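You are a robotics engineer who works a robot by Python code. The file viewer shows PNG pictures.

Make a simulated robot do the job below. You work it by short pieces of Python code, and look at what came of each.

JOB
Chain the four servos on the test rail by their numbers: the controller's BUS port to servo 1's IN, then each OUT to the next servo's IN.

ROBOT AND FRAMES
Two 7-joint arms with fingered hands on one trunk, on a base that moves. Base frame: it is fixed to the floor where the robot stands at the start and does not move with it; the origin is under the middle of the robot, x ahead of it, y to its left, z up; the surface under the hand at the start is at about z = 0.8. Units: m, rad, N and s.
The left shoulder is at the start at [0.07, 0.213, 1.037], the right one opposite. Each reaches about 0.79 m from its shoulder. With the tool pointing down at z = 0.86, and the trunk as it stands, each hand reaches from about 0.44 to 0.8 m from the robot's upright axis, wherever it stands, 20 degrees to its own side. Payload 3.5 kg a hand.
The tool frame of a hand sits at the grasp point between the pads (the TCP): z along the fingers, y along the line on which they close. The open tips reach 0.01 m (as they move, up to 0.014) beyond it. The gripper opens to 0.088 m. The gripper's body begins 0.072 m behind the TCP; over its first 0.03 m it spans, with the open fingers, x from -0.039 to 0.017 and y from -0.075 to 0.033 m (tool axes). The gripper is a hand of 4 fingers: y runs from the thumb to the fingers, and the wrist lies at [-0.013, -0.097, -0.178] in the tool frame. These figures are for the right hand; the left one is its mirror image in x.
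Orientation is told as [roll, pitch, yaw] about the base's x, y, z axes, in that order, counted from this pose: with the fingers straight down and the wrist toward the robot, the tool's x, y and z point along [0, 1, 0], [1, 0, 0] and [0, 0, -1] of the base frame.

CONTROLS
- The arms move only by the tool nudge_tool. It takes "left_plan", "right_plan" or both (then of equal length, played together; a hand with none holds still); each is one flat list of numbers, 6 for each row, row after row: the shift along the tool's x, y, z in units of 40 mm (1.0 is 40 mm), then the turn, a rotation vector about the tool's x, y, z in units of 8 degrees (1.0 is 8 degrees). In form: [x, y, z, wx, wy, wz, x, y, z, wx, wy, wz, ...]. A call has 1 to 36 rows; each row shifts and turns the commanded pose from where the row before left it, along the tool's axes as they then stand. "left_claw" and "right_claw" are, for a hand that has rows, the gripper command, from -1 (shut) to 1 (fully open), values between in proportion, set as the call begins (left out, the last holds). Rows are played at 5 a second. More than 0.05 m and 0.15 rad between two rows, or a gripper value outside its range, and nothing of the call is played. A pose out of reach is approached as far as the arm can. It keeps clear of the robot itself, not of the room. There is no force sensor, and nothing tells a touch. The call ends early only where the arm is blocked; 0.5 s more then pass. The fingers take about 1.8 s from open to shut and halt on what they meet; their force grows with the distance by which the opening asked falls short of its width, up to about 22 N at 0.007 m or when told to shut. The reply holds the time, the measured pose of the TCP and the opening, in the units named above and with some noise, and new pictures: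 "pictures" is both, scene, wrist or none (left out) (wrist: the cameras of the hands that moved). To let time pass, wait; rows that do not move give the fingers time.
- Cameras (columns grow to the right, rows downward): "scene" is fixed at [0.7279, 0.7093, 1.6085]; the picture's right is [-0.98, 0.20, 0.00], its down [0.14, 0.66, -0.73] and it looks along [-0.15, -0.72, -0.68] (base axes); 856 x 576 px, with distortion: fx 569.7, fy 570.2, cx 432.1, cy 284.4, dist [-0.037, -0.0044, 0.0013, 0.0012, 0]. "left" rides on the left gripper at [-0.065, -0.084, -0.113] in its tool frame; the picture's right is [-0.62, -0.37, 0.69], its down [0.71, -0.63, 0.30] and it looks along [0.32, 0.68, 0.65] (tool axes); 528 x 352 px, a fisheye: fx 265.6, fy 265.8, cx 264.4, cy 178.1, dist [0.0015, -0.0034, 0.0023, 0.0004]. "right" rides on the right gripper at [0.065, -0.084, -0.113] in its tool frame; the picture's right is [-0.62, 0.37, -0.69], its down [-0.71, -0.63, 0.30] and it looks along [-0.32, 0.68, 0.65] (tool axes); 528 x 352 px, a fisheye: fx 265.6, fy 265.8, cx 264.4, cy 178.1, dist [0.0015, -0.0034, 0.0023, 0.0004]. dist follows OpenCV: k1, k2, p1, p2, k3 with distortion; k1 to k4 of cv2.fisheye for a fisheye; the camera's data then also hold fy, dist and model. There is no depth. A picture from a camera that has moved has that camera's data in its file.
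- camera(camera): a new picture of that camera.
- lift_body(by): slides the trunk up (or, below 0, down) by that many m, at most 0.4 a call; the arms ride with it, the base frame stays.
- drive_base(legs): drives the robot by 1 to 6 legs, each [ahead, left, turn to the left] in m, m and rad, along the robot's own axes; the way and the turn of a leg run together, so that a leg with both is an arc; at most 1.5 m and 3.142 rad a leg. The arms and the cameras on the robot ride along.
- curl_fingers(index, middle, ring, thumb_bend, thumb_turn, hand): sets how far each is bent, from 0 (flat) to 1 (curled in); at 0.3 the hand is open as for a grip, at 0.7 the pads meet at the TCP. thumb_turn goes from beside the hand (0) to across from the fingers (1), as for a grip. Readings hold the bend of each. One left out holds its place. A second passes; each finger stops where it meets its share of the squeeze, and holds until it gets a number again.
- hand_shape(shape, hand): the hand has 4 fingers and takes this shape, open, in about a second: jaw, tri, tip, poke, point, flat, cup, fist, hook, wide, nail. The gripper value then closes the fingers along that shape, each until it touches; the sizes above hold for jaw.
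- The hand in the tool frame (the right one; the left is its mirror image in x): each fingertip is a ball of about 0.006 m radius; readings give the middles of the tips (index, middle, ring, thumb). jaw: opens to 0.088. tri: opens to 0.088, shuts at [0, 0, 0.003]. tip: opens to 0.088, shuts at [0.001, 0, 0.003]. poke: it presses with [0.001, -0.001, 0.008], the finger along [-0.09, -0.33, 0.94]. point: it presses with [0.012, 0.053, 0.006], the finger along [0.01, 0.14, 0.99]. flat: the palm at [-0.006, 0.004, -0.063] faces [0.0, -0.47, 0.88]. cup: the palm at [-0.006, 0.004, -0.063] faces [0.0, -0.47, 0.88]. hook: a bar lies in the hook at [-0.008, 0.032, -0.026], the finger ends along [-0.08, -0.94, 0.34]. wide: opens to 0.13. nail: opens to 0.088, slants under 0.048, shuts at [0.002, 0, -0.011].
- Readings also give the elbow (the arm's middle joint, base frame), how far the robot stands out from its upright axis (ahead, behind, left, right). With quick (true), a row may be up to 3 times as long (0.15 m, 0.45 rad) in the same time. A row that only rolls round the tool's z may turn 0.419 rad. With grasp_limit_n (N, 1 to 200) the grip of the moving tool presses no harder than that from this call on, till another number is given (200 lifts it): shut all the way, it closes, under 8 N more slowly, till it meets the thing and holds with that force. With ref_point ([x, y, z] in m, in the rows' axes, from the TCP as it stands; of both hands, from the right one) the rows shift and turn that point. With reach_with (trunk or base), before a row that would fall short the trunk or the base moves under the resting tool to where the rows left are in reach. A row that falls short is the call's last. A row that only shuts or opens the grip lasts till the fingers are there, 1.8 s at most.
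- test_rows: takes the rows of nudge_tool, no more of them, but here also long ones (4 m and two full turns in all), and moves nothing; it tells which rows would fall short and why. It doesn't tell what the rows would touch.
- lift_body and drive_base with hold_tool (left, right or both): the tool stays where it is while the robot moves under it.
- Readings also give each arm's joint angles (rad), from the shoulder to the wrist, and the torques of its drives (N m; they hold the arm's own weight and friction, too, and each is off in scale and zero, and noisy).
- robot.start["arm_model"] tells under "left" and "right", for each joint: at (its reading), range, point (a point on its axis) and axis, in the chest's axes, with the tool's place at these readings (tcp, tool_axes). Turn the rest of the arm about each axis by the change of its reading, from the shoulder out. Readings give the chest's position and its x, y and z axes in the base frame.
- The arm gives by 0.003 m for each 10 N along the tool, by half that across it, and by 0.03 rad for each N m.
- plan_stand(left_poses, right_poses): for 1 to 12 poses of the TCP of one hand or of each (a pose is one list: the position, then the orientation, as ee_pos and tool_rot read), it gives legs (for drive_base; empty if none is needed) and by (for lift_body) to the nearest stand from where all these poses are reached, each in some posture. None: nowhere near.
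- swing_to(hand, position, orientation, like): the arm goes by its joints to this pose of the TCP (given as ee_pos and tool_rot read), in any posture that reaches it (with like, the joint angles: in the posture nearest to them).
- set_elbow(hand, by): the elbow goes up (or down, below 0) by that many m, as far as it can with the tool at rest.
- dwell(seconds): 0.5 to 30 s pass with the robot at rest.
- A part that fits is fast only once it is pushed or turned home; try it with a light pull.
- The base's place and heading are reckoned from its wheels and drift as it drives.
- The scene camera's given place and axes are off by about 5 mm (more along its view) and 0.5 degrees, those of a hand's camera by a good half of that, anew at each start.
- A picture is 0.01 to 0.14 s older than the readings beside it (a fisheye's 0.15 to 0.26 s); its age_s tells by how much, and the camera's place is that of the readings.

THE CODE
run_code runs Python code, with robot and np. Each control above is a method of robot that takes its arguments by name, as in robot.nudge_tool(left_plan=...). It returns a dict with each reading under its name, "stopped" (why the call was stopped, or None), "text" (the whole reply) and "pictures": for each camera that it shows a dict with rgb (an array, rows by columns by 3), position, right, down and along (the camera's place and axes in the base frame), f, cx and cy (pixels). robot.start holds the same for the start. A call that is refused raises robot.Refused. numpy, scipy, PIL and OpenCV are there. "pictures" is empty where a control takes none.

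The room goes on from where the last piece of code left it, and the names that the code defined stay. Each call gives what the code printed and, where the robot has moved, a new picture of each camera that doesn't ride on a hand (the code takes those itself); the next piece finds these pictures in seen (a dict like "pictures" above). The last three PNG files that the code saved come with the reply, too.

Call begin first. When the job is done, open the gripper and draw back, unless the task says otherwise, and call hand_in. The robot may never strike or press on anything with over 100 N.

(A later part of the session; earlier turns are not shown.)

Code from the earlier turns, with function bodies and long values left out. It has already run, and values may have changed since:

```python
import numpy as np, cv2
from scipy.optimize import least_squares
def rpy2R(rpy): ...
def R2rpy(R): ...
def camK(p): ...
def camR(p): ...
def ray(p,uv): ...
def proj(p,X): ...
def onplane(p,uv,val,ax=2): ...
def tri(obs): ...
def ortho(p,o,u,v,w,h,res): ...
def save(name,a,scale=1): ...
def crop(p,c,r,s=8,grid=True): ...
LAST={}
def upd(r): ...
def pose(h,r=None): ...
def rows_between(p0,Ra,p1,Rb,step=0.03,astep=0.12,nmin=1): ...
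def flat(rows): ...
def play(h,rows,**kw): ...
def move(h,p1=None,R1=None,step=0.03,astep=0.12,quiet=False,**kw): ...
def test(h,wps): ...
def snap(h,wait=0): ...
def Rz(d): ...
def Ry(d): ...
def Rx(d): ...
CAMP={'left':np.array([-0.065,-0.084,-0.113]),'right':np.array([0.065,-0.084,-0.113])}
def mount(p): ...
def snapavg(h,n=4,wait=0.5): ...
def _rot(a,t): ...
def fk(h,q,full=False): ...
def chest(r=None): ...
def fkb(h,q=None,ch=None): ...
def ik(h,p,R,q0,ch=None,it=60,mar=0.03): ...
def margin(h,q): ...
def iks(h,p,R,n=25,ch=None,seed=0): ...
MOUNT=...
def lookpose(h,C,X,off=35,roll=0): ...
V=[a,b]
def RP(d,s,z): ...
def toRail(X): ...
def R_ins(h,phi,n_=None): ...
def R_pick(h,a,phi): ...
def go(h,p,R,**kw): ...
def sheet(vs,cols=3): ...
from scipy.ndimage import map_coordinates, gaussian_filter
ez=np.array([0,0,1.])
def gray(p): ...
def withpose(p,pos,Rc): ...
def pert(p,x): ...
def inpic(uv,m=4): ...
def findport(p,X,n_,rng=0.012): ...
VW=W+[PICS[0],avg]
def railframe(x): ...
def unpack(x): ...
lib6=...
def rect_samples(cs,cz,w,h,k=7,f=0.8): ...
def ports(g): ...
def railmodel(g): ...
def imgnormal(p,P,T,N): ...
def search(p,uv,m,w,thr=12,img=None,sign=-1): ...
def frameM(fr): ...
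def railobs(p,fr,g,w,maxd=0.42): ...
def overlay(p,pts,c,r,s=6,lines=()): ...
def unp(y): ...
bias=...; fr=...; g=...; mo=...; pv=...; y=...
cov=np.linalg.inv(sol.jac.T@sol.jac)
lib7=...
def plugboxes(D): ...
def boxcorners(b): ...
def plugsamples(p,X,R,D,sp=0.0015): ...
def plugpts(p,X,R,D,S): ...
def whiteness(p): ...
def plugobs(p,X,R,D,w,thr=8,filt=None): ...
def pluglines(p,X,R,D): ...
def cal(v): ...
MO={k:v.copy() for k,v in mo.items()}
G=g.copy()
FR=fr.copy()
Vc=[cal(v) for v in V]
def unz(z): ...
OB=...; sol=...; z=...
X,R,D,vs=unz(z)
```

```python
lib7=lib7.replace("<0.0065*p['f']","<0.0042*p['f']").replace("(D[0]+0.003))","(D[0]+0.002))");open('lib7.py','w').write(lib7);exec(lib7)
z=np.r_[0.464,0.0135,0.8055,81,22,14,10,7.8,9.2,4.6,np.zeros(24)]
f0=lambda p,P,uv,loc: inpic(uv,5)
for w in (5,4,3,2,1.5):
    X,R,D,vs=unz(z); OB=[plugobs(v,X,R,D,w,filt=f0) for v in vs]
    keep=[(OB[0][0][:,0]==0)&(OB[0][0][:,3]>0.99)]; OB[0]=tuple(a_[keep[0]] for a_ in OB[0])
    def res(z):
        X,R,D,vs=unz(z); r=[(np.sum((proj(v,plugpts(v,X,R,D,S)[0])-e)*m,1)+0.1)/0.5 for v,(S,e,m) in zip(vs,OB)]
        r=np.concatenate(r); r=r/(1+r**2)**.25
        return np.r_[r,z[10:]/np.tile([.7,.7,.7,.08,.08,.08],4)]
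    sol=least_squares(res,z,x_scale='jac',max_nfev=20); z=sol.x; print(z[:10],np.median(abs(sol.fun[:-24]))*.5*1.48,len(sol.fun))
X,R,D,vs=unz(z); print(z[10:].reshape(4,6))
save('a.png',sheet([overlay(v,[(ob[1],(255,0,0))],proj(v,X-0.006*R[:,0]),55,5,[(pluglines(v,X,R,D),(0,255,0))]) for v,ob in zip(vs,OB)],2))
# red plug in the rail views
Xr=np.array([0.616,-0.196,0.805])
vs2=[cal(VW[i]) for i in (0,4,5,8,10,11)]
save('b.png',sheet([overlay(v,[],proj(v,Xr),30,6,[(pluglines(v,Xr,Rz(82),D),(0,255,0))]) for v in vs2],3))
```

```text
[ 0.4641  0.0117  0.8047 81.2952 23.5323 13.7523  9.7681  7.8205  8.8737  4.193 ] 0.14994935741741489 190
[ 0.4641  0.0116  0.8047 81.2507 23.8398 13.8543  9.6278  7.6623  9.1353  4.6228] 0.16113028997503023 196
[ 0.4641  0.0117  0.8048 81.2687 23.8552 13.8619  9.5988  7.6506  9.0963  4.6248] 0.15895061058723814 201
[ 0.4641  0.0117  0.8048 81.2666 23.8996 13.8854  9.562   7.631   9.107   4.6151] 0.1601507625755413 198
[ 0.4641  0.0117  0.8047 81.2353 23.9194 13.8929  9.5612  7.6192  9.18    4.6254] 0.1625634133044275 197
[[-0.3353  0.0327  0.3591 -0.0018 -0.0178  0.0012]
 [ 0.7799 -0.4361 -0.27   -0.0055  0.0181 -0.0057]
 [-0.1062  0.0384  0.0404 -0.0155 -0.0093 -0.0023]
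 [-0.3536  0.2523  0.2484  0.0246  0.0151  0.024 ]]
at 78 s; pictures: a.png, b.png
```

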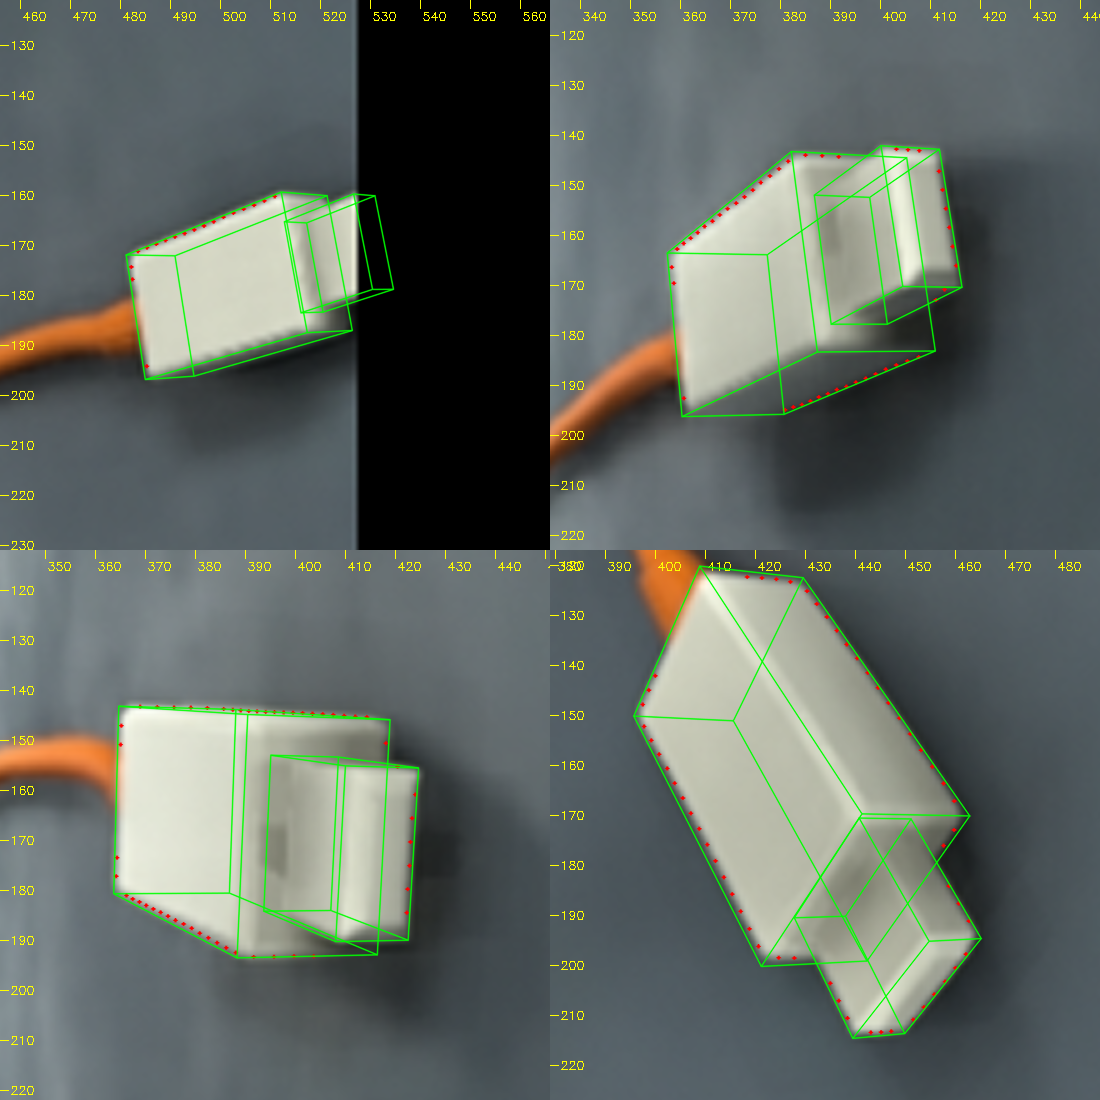

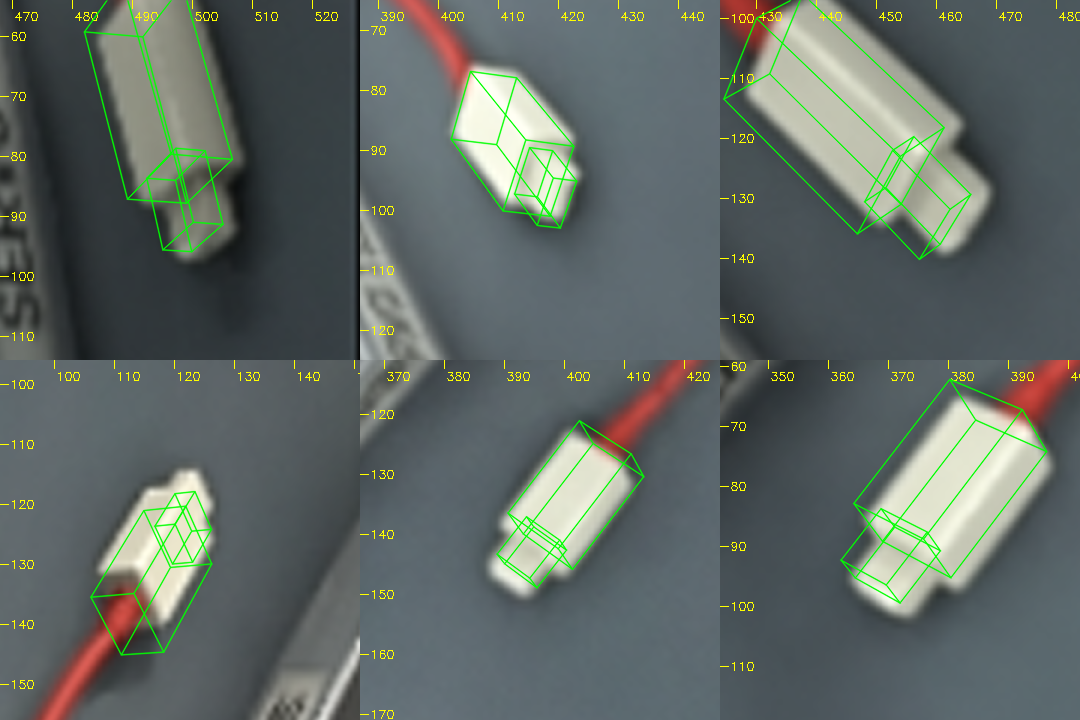

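```python
lib8=r'''
D=np.array([0.0239,0.0139,0.0097,0.0077,0.0092,0.0046]); ZT=0.800; ZP=ZT+0.0048
def FM():
    o,M=frameM(FR); return np.array([o[0],o[1],0]),M
def toB(P): o,M=FM(); return o+np.array(P,float)@M.T
def toR(X): o,M=FM(); return (np.array(X,float)-o)@M
def dirB(v): return FM()[1]@np.array(v,float)
def portB(k): return toB([0,ports(G)[k],FR[2]])
def R_ins(h,phi):
    nn=dirB([1,0,0]); rr=np.cross(ez,nn)
    f=np.radians(phi); sg=1 if h=='right' else -1
    z=nn*np.sin(f)+sg*rr*np.cos(f); y=-ez
    return np.array([np.cross(y,z),y,z]).T
def R_pick(h,a,phi):
    f=np.radians(phi); sg=1 if h=='right' else -1
    z=-ez*np.cos(f)+a*np.sin(f); x=sg*(a*np.cos(f)+ez*np.sin(f))
    return np.array([x,np.cross(z,x),z]).T
def est(v):
    """fused tool pose of a picture"""
    Rc=camR(v)@MOUNT[v['cam']].T; pc=v['position']-v['tR']@CAMP[v['cam']]
    return (pc+v['tp'])/2,v['tR']
def cal(v):
    p,R=est(v); return pert(withpose(v,p+R@CAMP[v['cam']],camR(v)),MO[v['cam']])
def coarse_flat(v,X,yaw,rng=0.02,dyaw=25):
    """coarse place of a plug lying on the table by its white blob"""
    best=None; g=whiteness(v); a=v['rgb'].astype(float); sc=np.minimum(a[...,2]*1.15,a[...,0])
    c=proj(v,X); r=int(v['f']*(rng+0.035)/np.linalg.norm(X-v['position']))
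    x0,y0=int(max(0,c[0]-r)),int(max(0,c[1]-r)); sub=sc[y0:int(c[1]+r),x0:int(c[0]+r)].astype(np.float32)
    for dy in np.arange(-dyaw,dyaw+1,5):
        R=Rz(yaw+dy); hs=[cv2.convexHull(proj(v,boxcorners(b)@R.T+X).astype(np.float32))[:,0] for b in plugboxes(D)]
        lo=np.floor(np.vstack(hs).min(0))-4; hi=np.ceil(np.vstack(hs).max(0))+4
        T=np.zeros((int(hi[1]-lo[1]),int(hi[0]-lo[0])),np.uint8)
        for hh in hs: cv2.fillConvexPoly(T,np.round((hh-lo)*16).astype(np.int32),255,cv2.LINE_AA,4)
        if T.shape[0]>sub.shape[0] or T.shape[1]>sub.shape[1]: continue
        m=cv2.matchTemplate(sub,T.astype(np.float32),cv2.TM_CCOEFF_NORMED); j,i=np.unravel_index(m.argmax(),m.shape)
        if best is None or m.max()>best[0]: best=(m.max(),onplane(v,c+np.array([x0+i,y0+j])-lo,X[2]),yaw+dy)
    return best
def fit_flat(vs,X,yaw,ws=(3,2,1.5),zs=0.0005,show=None,filt=None):
    z=np.r_[X,yaw]
    for w in ws:
        OB=[plugobs(v,z[:3],Rz(z[3]),D,w,filt=filt) for v in vs]
        def res(z):
            r=np.concatenate([(np.sum((proj(v,plugpts(v,z[:3],Rz(z[3]),D,S)[0])-e)*m,1)+0.1)/0.5 for v,(S,e,m) in zip(vs,OB) if len(S)])
            return np.r_[r/(1+r**2)**.35,(z[2]-ZP)/zs]
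        sol=least_squares(res,z,x_scale=[1e-3,1e-3,1e-3,1],max_nfev=20); z=sol.x
    if show: save(show,np.hstack([overlay(v,[(ob[1],(255,0,0))],proj(v,z[:3]-0.008*Rz(z[3])[:,0]),45,6,[(pluglines(v,z[:3],Rz(z[3]),D),(0,255,0))]) for v,ob in zip(vs,OB)]))
    print('plug',z[:3],'rail',toR(z[:3]),'yaw',round(z[3],1),'rel',round(z[3]-FR[3],1),'n',len(sol.fun),'res px',round(np.median(abs(sol.fun))*.74,2))
    return z[:3],z[3]
def avec(yaw): return Rz(yaw)[:,0]
'''
open('lib8.py','w').write(lib8); exec(lib8)
b_=coarse_flat(vs2[5],Xr,82); print(b_)
Xr,yr=fit_flat([vs2[i] for i in (2,3,5)],b_[1],b_[2],show='a.png')
print('robot',toR([0,0,0]))
Rp=R_pick('right',avec(yr),45); Ri=R_ins('right',45)
for nm,p,R in [('pick',Xr,Rp),('ins',portB('BUS')-dirB([.014,0,0]),Ri)]:
    for o in iks('right',p,R,15)[:3]: print(nm,round(o[0],2),o[1].round(2),toR(o[2]).round(2))
print(LAST['right_joint angles'])
print(test('right',[(Xr+[0,0,0.15],Rp),(Xr,Rp),(Xr+[0,0,0.1],Rp),(portB('BUS')+dirB([-.1,0,0.06]),Ri),(portB('BUS')-dirB([.014,0,0]),Ri)]))
```

```text
(np.float32(0.92774886), array([ 0.6135, -0.1937,  0.805 ]), np.int64(82))
plug [ 0.6127 -0.1933  0.8057] rail [-0.0571 -0.0749  0.8057] yaw 82.6 rel 94.6 n 168 res px 0.21
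robot [-0.6966 -0.0126  0.    ]
pick 0.95 [ 1.44  0.99  1.47  1.56  0.39 -0.01 -0.63] [-0.36 -0.39  1.01]
pick 0.94 [ 1.72  0.94  1.03  1.58  0.17 -0.05 -0.47] [-0.35 -0.38  1.05]
pick 0.94 [ 1.75  0.93  0.98  1.58  0.14 -0.05 -0.45] [-0.35 -0.38  1.06]
ins 0.89 [1.46 0.49 1.56 1.39 0.57 0.31 1.7 ] [-0.29 -0.26  1.01]
ins 0.88 [1.44 0.49 1.59 1.39 0.58 0.32 1.68] [-0.29 -0.26  1.  ]
ins 0.83 [1.7  0.43 1.13 1.42 0.36 0.21 1.97] [-0.29 -0.24  1.06]
[2.548, -0.161, 0.129, 1.682, 0.656, -0.161, -0.88]
every row is in reach
right fingertips at the last pose, as now bent (base frame): [[0.698, -0.037, 0.832], [0.689, -0.025, 0.832], [0.641, -0.04, 0.851], [0.693, -0.031, 0.858]]
at 78 s; pictures: scene, a.png
```

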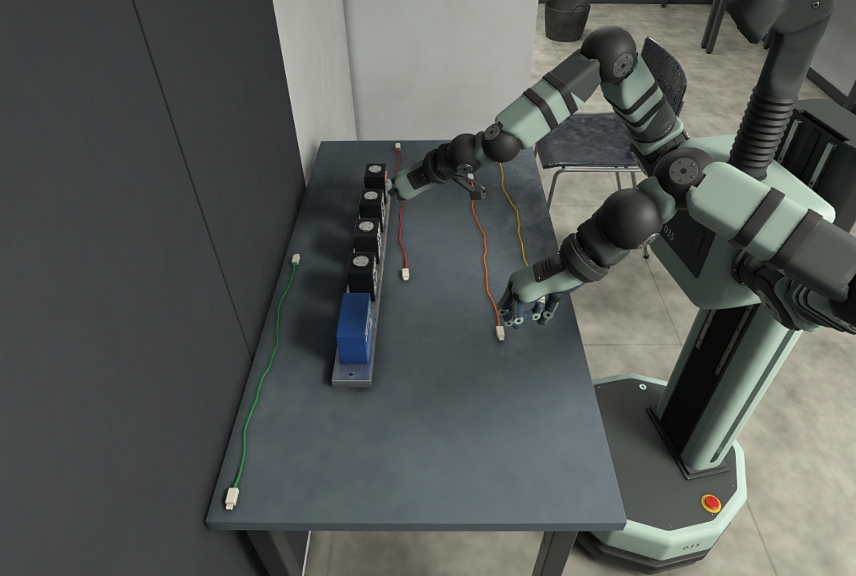

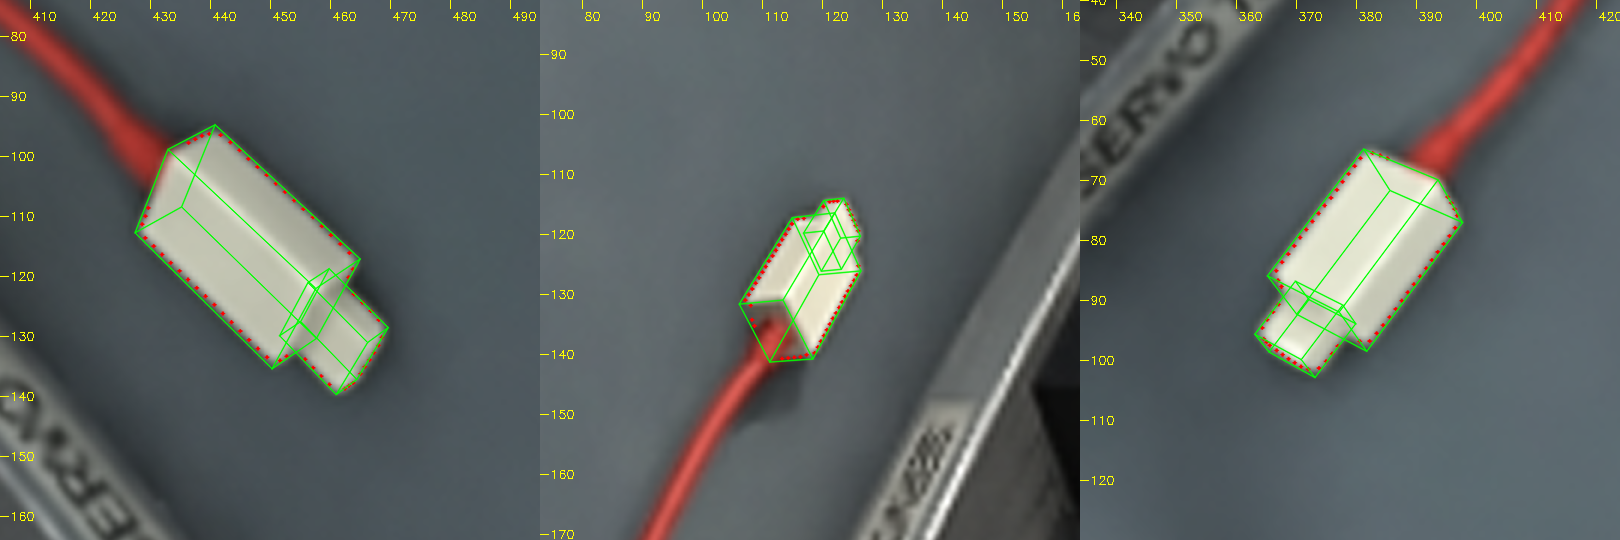

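```python
lib9=r'''
PIN={'right':np.array([0.0002,-0.0007,0.0033]),'left':np.array([-0.0002,-0.0007,0.0033])}
def claw(op): return op/0.044-1
def pickpose(h,X,yaw,phi=45,back=0.012,zc=0.0066,roll=2.5):
    a=avec(yaw); R=R_pick(h,a,phi)
    R=R@Rx(-roll)
    P=X-back*a; P[2]=ZT+zc
    return P-R@PIN[h],R
def trymove(h,p,R,**kw):
    t=test(h,[(p,R)])
    if not t.startswith('every'): print('NOT MOVED:',t); return None
    return move(h,p,R,**kw)
def watch(h,C,X,off=35,roll=0,**kw):
    p,R=lookpose(h,toB(C),toB(X),off,roll); print('observer tcp',toR(p)); return trymove(h,p,R,**kw)
def tipcirc(v,h,tp,tR,tips):
    out=[]
    for t in (tips[0],tips[3]):
        c=tp+tR@np.array(t); d=c-v['position']; d/=np.linalg.norm(d); e1=np.cross(d,ez+[.1,0,0]); e1/=np.linalg.norm(e1); e2=np.cross(d,e1)
        a=np.linspace(0,2*np.pi,25); q=proj(v,c+0.006*(np.cos(a)[:,None]*e1+np.sin(a)[:,None]*e2)); out+=list(zip(q[:-1],q[1:]))
    return out
'''
open('lib9.py','w').write(lib9); exec(lib9)
p,R=pickpose('right',Xr,yr)
print('tip line in base',R@np.array([0,0.0257,0.0012]))
upd(robot.hand_shape(shape='tip',hand='right'))
trymove('right',p+dirB([-0.04,0,0.12]),R,right_claw=claw(0.014))
trymove('right',p+[0,0,0.05],R)
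watch('left',[-0.12,0.14,0.90],[-0.06,-0.09,0.83],28,left_claw=-0.9)
a=snapavg('right');b=snapavg('left')
tp,tR=est(a)
save('a.png',np.hstack([overlay(cal(v),[],proj(cal(v),tp-[0,0,0.01]),90,4,[(tipcirc(cal(v),'right',tp,tR,a['tips']),(255,255,0)),(pluglines(cal(v),Xr,Rz(yr),D),(0,255,0))]) for v in (a,b)]))
save('b.png',b['rgb'],2);print(a['tips'],LAST['right_joint angles'])
```

```text
tip line in base [ 0.0255 -0.0033 -0.0001]
right at [ 0.5724 -0.1975  0.9267] err mm [ 0.1  1.9 -2.1] deg [ 0.2  0.  -0.4] open 0.0158 t 83.2
right at [ 0.6101 -0.209   0.8581] err mm [-1.3 -1.3 -0.7] deg [-0.4  0.1  0.2] open 0.0158 t 84.5
observer tcp [-0.055   0.0013  0.924 ]
left at [ 0.6344 -0.1203  0.9245] err mm [ 3.9 -1.1  0.5] deg [ 0.5 -0.2 -0. ] open 0.0061 t 88.5
[[0.0001, 0.0128, 0.0032], [-0.0077, -0.0029, -0.0391], [-0.021, -0.0067, -0.0461], [0.0002, -0.0129, 0.0019]] [2.169, 0.829, 0.478, 1.679, -0.061, -0.049, -0.216]
at 90 s; pictures: scene, a.png, b.png
```

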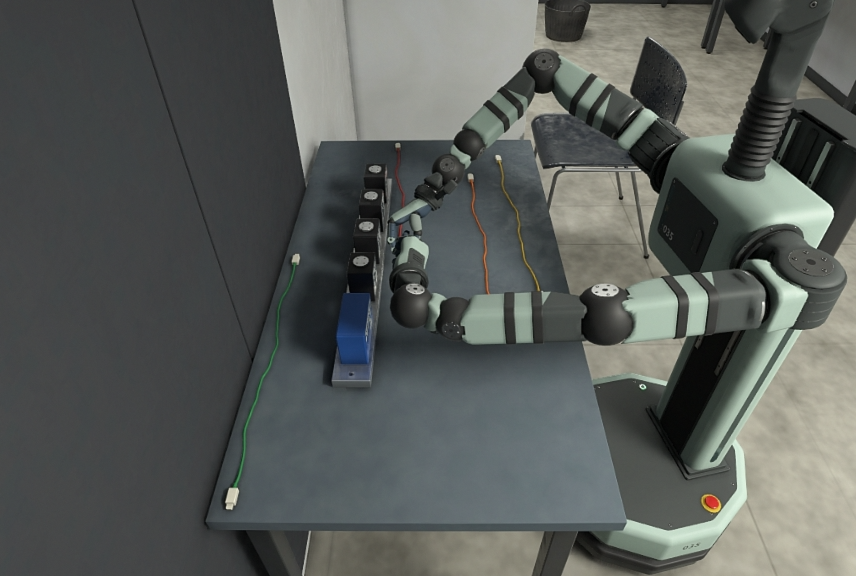

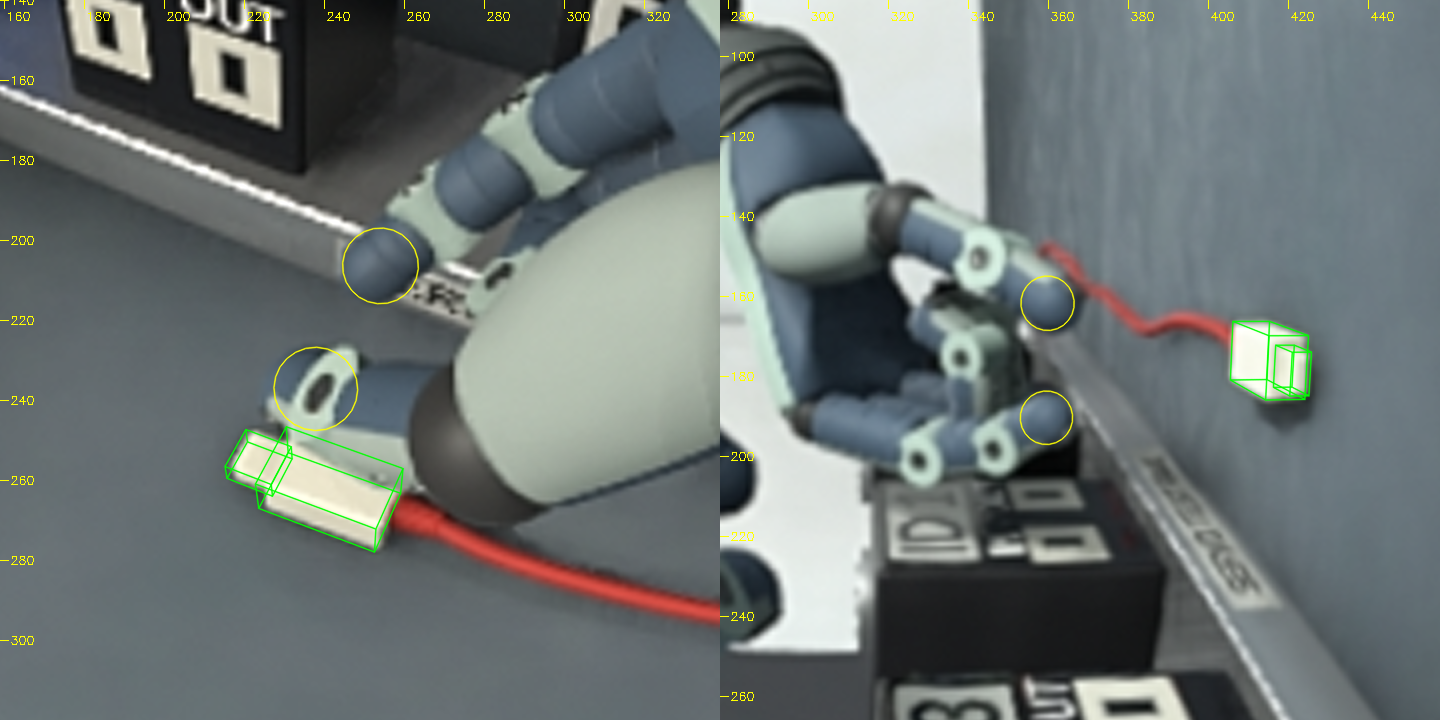

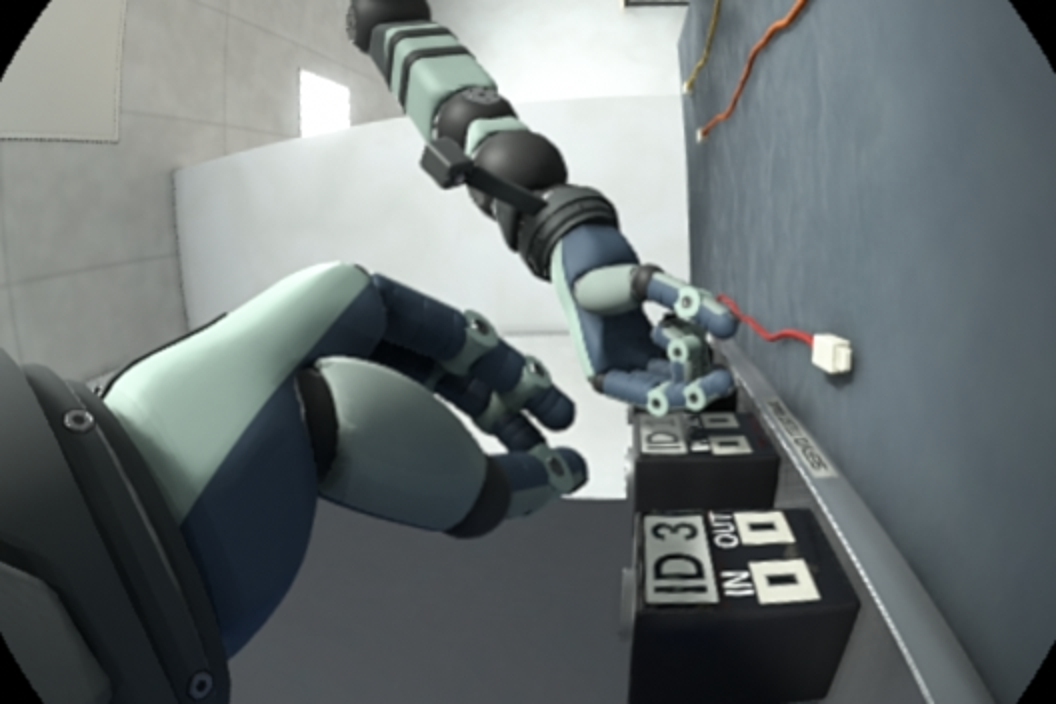

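```python
p_,R_=pose('left'); move('left',p_+dirB([-0.1,0.03,0.02]))
watch('left',[-0.24,0.02,0.875],[-0.06,-0.1,0.85],32)
c=snapavg('left')
cv_=cal(c)
im=ortho(cv_,tp+dirB([0.0,-0.03,0.02]),-dirB([0,1,0]),-ez,0.16,0.12,0.0002)
save('a.png',np.hstack([overlay(cv_,[],proj(cv_,tp+dirB([0,-0.02,0])),70,6,[(tipcirc(cv_,'right',tp,tR,a['tips']),(255,255,0))]),overlay(cal(b),[],proj(cal(b),tp+dirB([0,-0.02,0])),42,10)]))
save('b.png',c['rgb'],2)
```

```text
left at [ 0.5404 -0.0672  0.9437] err mm [-2.7  3.   0.3] deg [-0.4  0.   0. ] open 0.0061 t 91.4
observer tcp [-0.1076 -0.0348  0.9343]
left at [ 0.5718 -0.1437  0.9342] err mm [ 0.2 -0.1 -0.1] deg [-0.1 -0.   0.1] open 0.0061 t 93.1
at 94 s; pictures: scene, a.png, b.png
```

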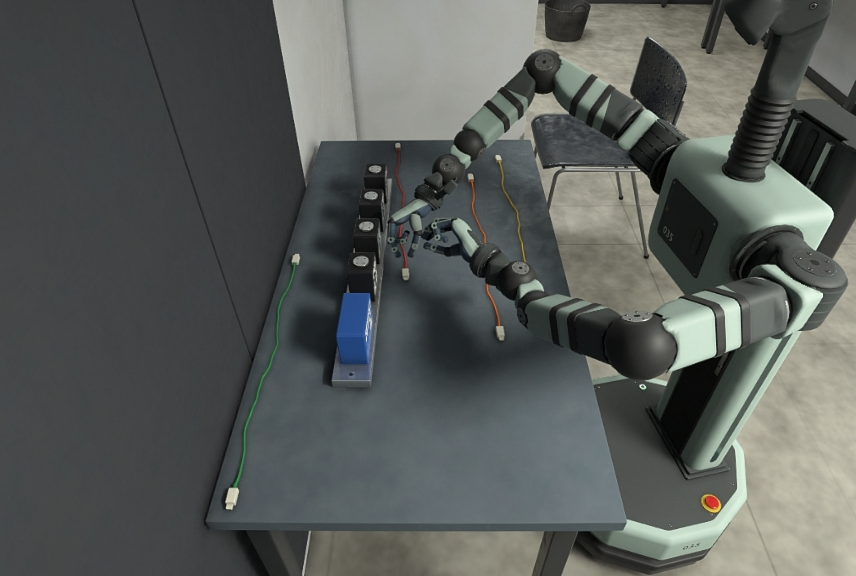

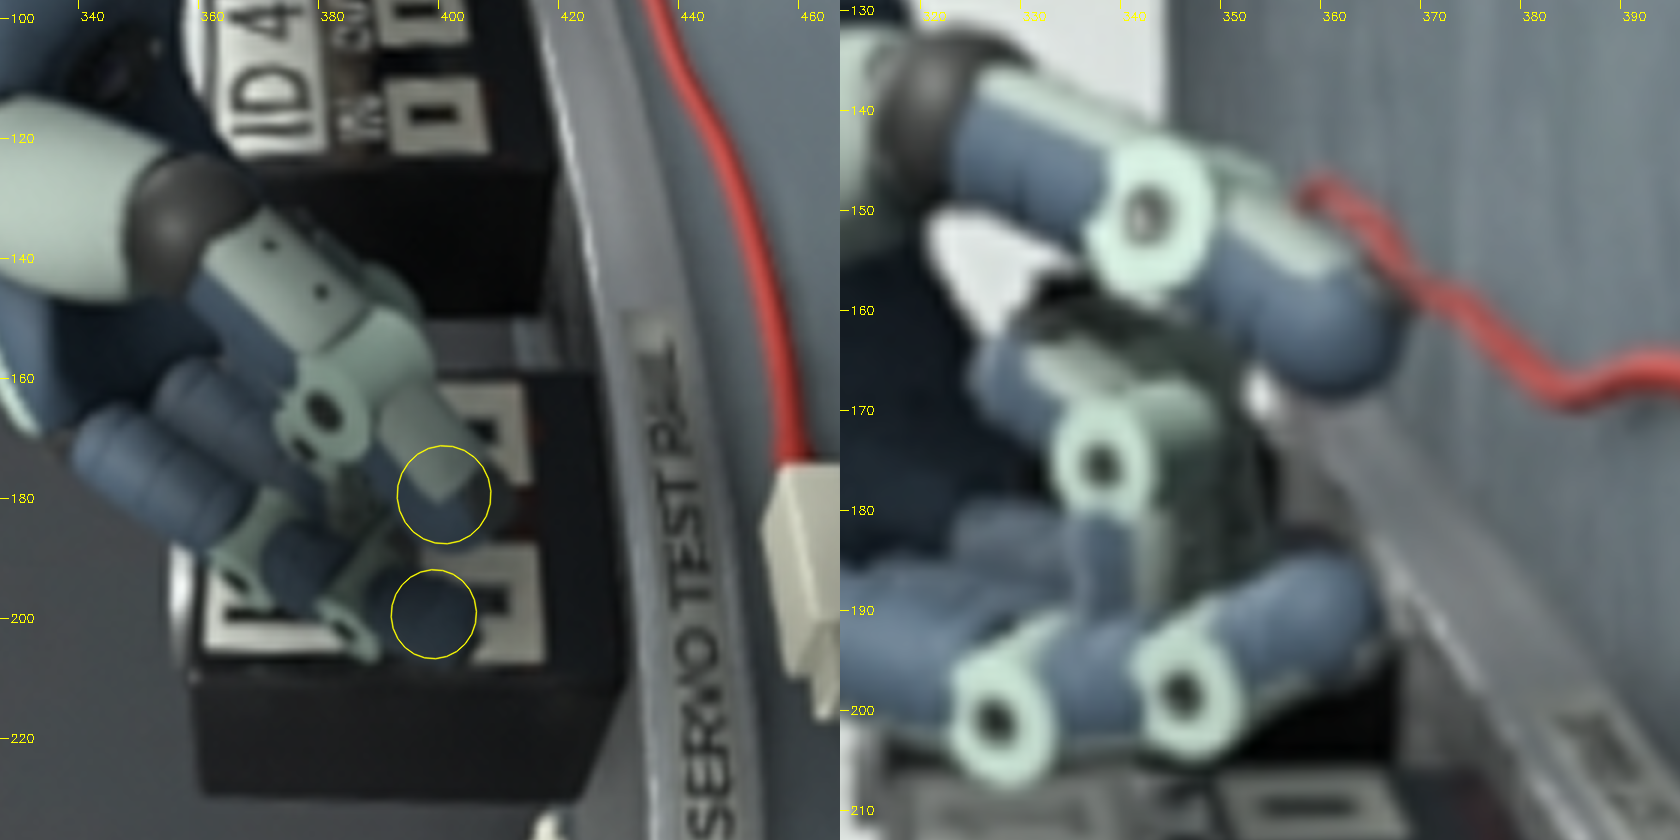

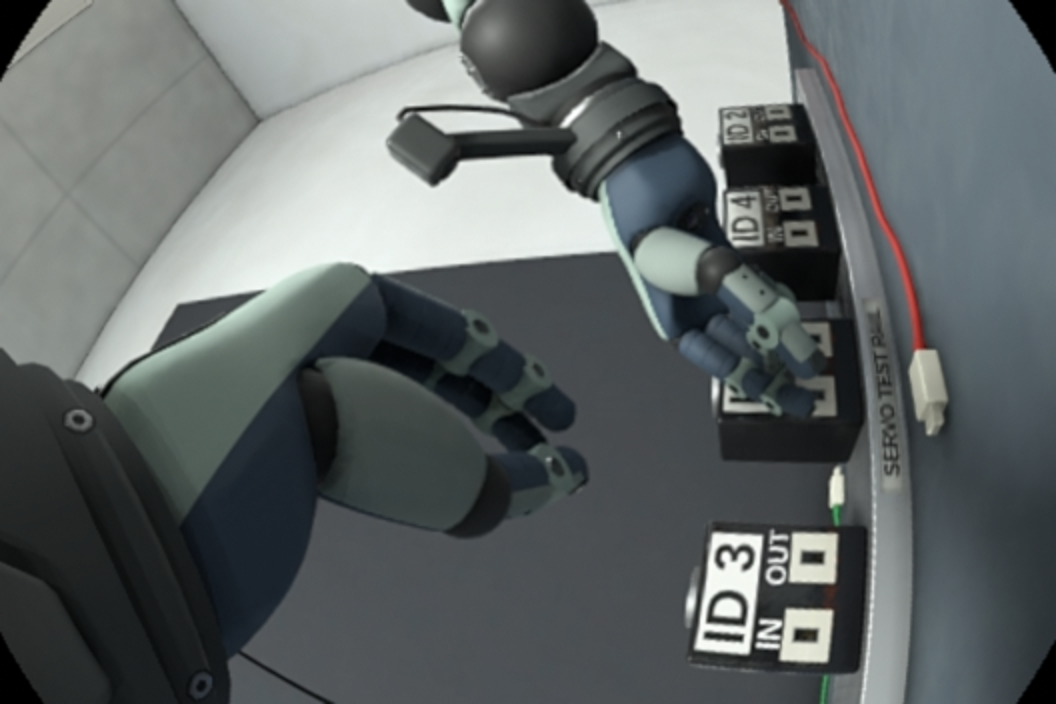

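```python
lib10=r'''
def rel(h,dp,Rn=None,step=0.01,astep=0.1,quiet=True,**kw):
    p0,Ra=pose(h); return move(h,p0+np.array(dp,float),Rn if Rn is not None else Ra,step=step,astep=astep,quiet=quiet,**kw)
def grip(h,op=None,c=None,wait=0.6,**kw):
    r=upd(robot.nudge_tool(**{h+'_plan':[0.]*6,h+'_claw':claw(op) if c is None else c},**kw))
    if wait: r=upd(robot.dwell(seconds=wait))
    return r
def tipsview(vs,h,X=None,R=None,r=60,s=6,name='a.png',own=None):
    own=own or [v for v in vs if v['cam']==h][0]; tp,tR=est(own); ims=[]
    for v in vs:
        c=cal(v); L=[(tipcirc(c,h,tp,tR,own['tips']),(255,255,0))]
        if X is not None: L.append((pluglines(c,X,R,D),(0,255,0)))
        ims.append(overlay(c,[],proj(c,tp),r,s,L))
    save(name,np.hstack(ims))
'''
open('lib10.py','w').write(lib10); exec(lib10)
r=grip('right',0.025); print(r['right_opening'],r['right_fingertips'])
p,R=pickpose('right',Xr,yr,roll=1)
a=snapavg('right'); tp,tR=est(a)
rel('right',p+[0,0,0.015]-tp,R,quiet=False)
a=snapavg('right'); tp,tR=est(a)
Xr2,yr2=fit_flat([cal(a)],Xr,yr,zs=0.0003,show='b.png',filt=lambda p,P,uv,loc: loc[:,0]>-0.004)
c=snapavg('left')
tipsview([a,c],'right',Xr,Rz(yr))
print(tp-p, [toR(tp+tR@np.array(t)) for t in a['tips']])
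```

```text
0.0273 [[0.0001, 0.0185, 0.0034], [-0.0077, -0.0029, -0.0391], [-0.021, -0.0067, -0.0461], [-0.0006, -0.0195, 0.0012]]
right at [ 0.6115 -0.2071  0.826 ] err mm [-0.7  0.5  2.2] deg [-0.1  0.1 -0.2] open 0.0273 t 97.4
plug [ 0.6124 -0.1943  0.8048] rail [-0.0571 -0.076   0.8048] yaw 82.2 rel 94.2 n 20 res px 0.14
[-0.0006  0.0008  0.0172] [array([-0.0377, -0.0849,  0.8239]), array([-0.0571, -0.1218,  0.8482]), array([-0.0599, -0.1363,  0.8438]), array([-0.0755, -0.0894,  0.8245])]
at 98 s; pictures: scene, b.png, a.png
```

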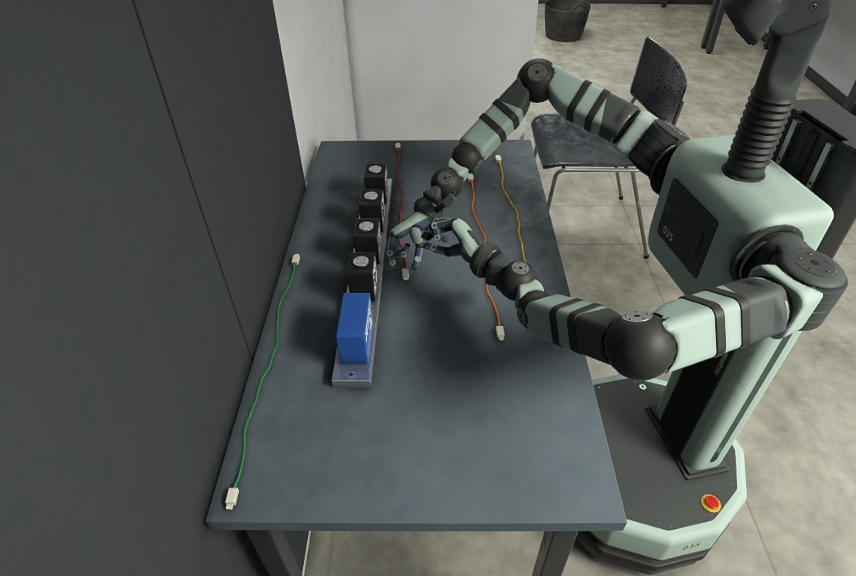

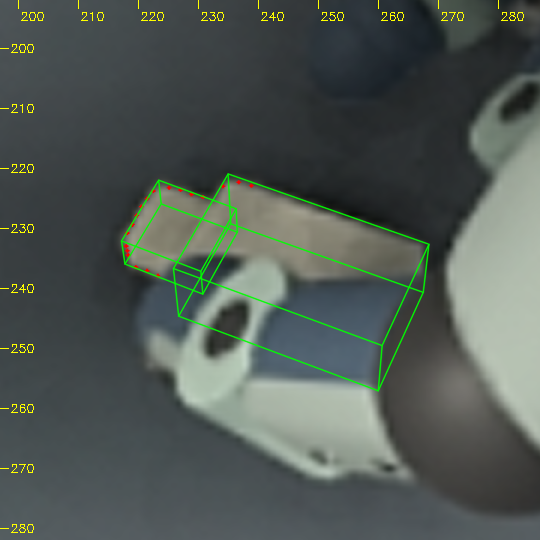

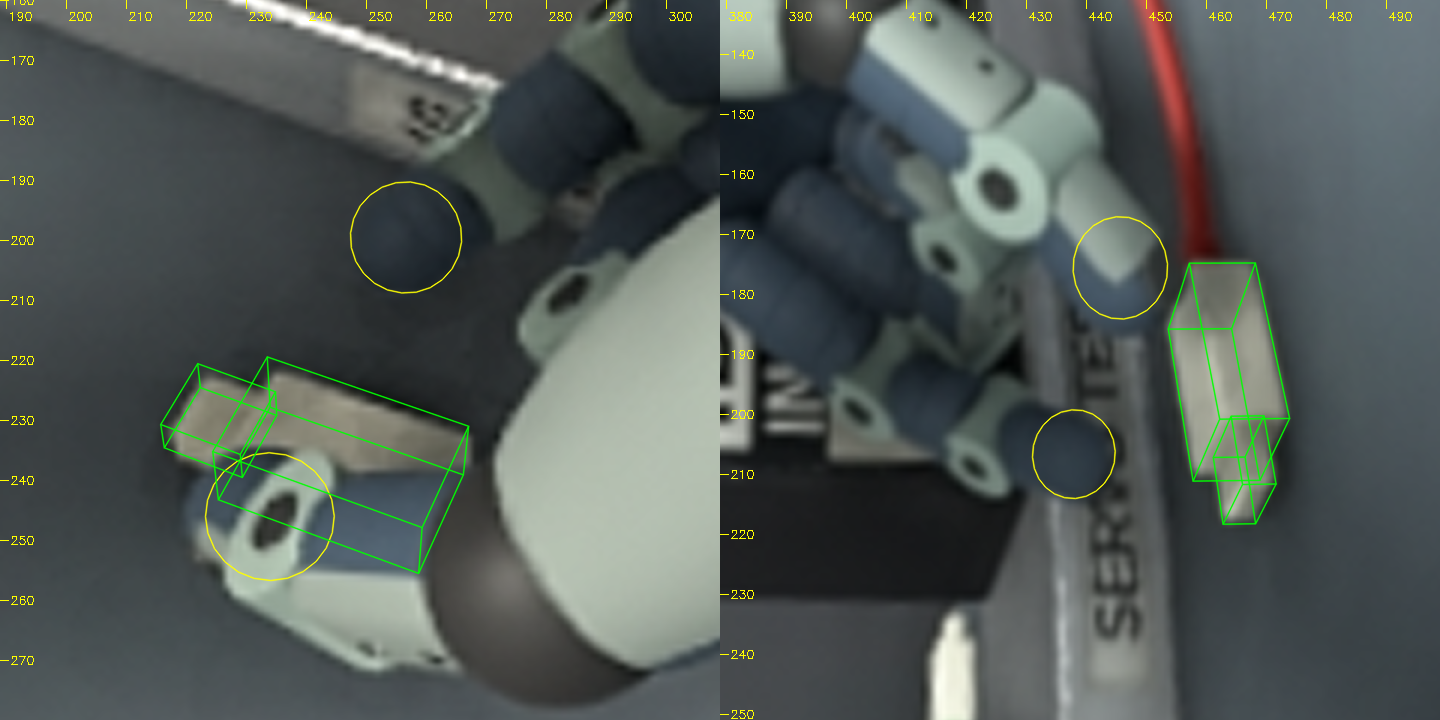

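```python
r=rel('right',[0.0004,-0.0008,-0.0168],step=0.006); 
r=upd(robot.dwell(seconds=0.5)); print(r['right_ee_pos'],r['right_joint torques'])
a0=snapavg('right'); print([toR(est(a0)[0]+est(a0)[1]@np.array(t)) for t in a0['tips']])
r=grip('right',c=-1,grasp_limit_n=8); print(r['right_opening'],r['right_fingertips'],r['right_ee_pos'])
r=grip('right',c=-1,grasp_limit_n=200); print(r['right_opening'],r['right_fingertips'],r['right_ee_pos'],r['right_joint torques'])
a=snapavg('right');c=snapavg('left')
tipsview([a,c],'right',Xr,Rz(yr))
```

```text
[0.6108, -0.2083, 0.8106] [12.12, -3.7, 4.64, -1.57, -0.59, -0.15, -0.13]
[array([-0.0371, -0.0857,  0.8086]), array([-0.0565, -0.1225,  0.8329]), array([-0.0593, -0.1371,  0.8285]), array([-0.0748, -0.0874,  0.8091])]
0.0101 [[0.0013, 0.0099, 0.0025], [-0.0068, -0.0025, -0.0476], [-0.0209, -0.0051, -0.0537], [0.0019, -0.0121, 0.0035]] [0.6118, -0.2078, 0.8085]
0.0092 [[0.0013, 0.009, 0.0036], [-0.0066, -0.0018, -0.0488], [-0.0211, -0.0021, -0.0549], [0.0021, -0.0107, 0.0025]] [0.6123, -0.2082, 0.8093] [11.88, -2.47, 4.26, -1.9, -0.49, 0.12, -0.14]
at 105 s; pictures: scene, a.png
```

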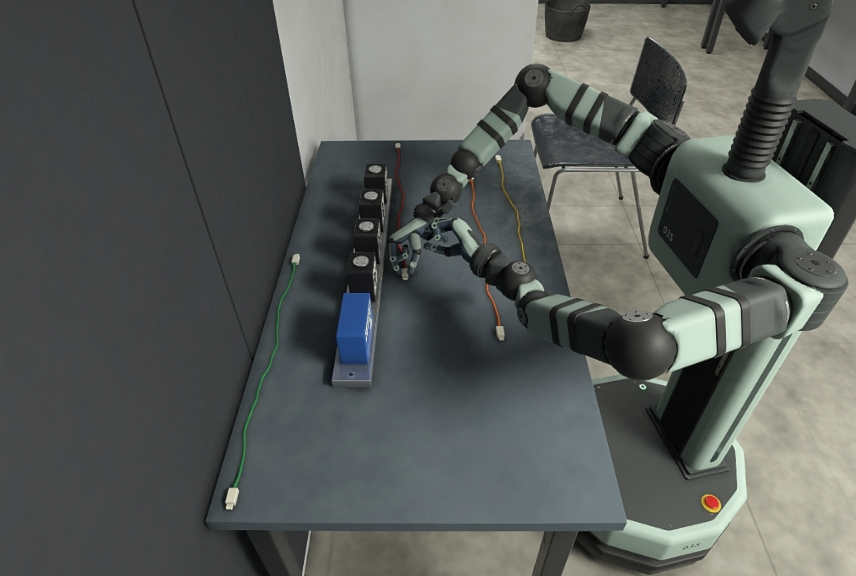

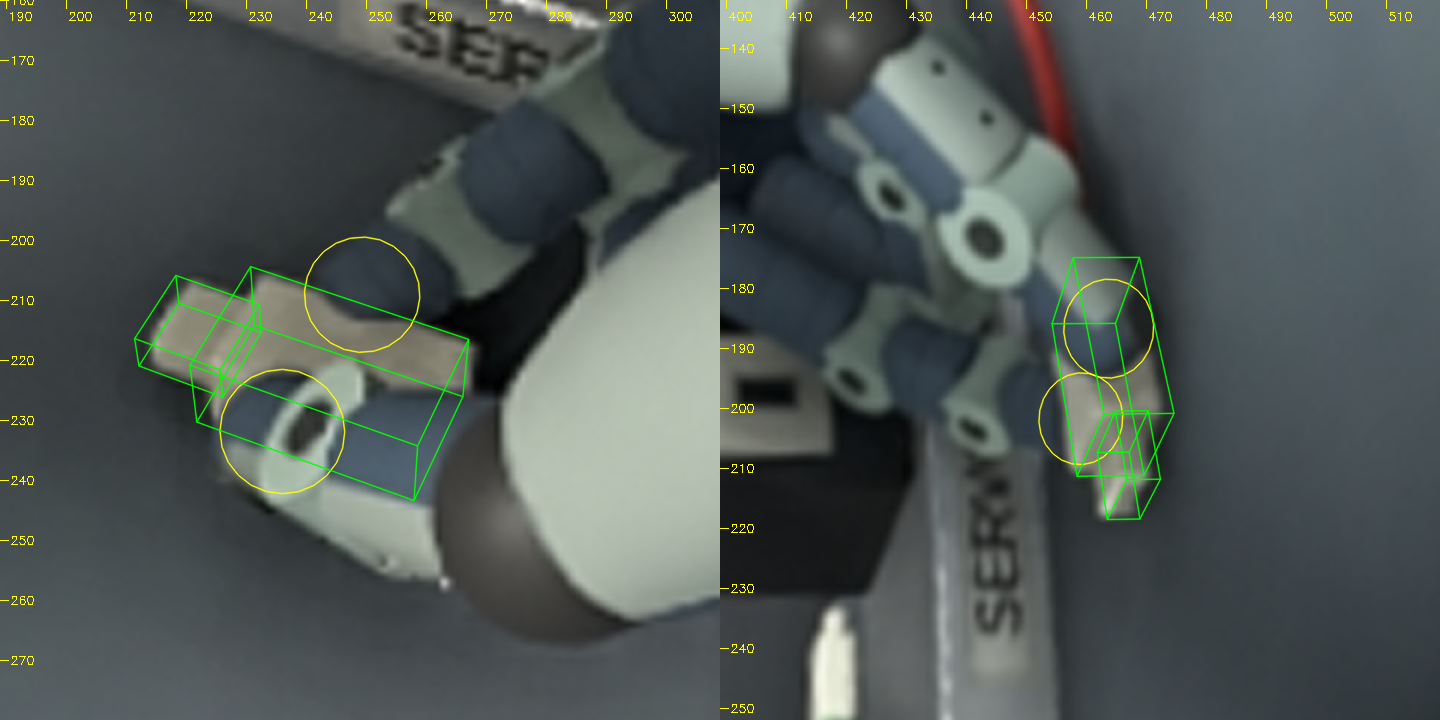

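```python
r=grip('right',0.021); print(r['right_opening'],r['right_ee_pos'],r['right_joint torques'],r['right_joint angles'])
for i in range(3):
    rel('right',[0,0,-0.0009]); r=upd(robot.dwell(seconds=0.5)); print(r['right_ee_pos'],fkb('right')[0],r['right_joint torques'],r['right_fingertips'][0],r['right_fingertips'][3])
a0=snapavg('right');c0=snapavg('left')
r=grip('right',c=-1,grasp_limit_n=8); print(r['right_opening'],r['right_fingertips'],r['right_ee_pos'])
r=grip('right',c=-1,grasp_limit_n=200); print(r['right_opening'],r['right_fingertips'],r['right_ee_pos'],r['right_joint torques'])
a=snapavg('right');c=snapavg('left')
tipsview([a0,c0],'right',Xr,Rz(yr),name='b.png')
tipsview([a,c],'right',Xr,Rz(yr))
```

```text
0.0192 [0.6114, -0.2086, 0.8078] [13.12, -3.04, 5.06, -1.84, -0.91, 0.02, -0.1] [2.021, 0.799, 0.483, 1.606, -0.155, -0.038, -0.239]
[0.6116, -0.2071, 0.8083] [ 0.6106 -0.2079  0.8112] [11.84, -3.31, 4.56, -1.69, -0.6, 0.09, -0.12] [0.0009, 0.014, 0.0029] [0.0022, -0.0144, 0.0014]
[0.6118, -0.2074, 0.808] [ 0.6105 -0.2081  0.8098] [11.24, -3.39, 4.21, -1.8, -0.43, 0.14, -0.15] [0.001, 0.013, 0.002] [0.0017, -0.0132, 0.0024]
[0.612, -0.2075, 0.8085] [ 0.6096 -0.2071  0.812 ] [10.24, -3.62, 3.59, -1.24, -0.1, -0.15, -0.2] [-0.0005, 0.015, 0.0027] [0.0021, -0.0142, 0.0023]
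0.0157 [[0.0014, 0.0122, 0.0022], [-0.0075, -0.003, -0.0489], [-0.0209, -0.0055, -0.0536], [0.0019, -0.01, 0.0018]] [0.6115, -0.2072, 0.8078]
0.0132 [[0.0019, 0.0108, 0.0032], [-0.0065, -0.0017, -0.049], [-0.0209, -0.0041, -0.0552], [0.0024, -0.0089, 0.001]] [0.6112, -0.2081, 0.8086] [11.48, -2.63, 3.9, -1.94, -0.27, 0.22, -0.19]
at 116 s; pictures: scene, b.png, a.png
```

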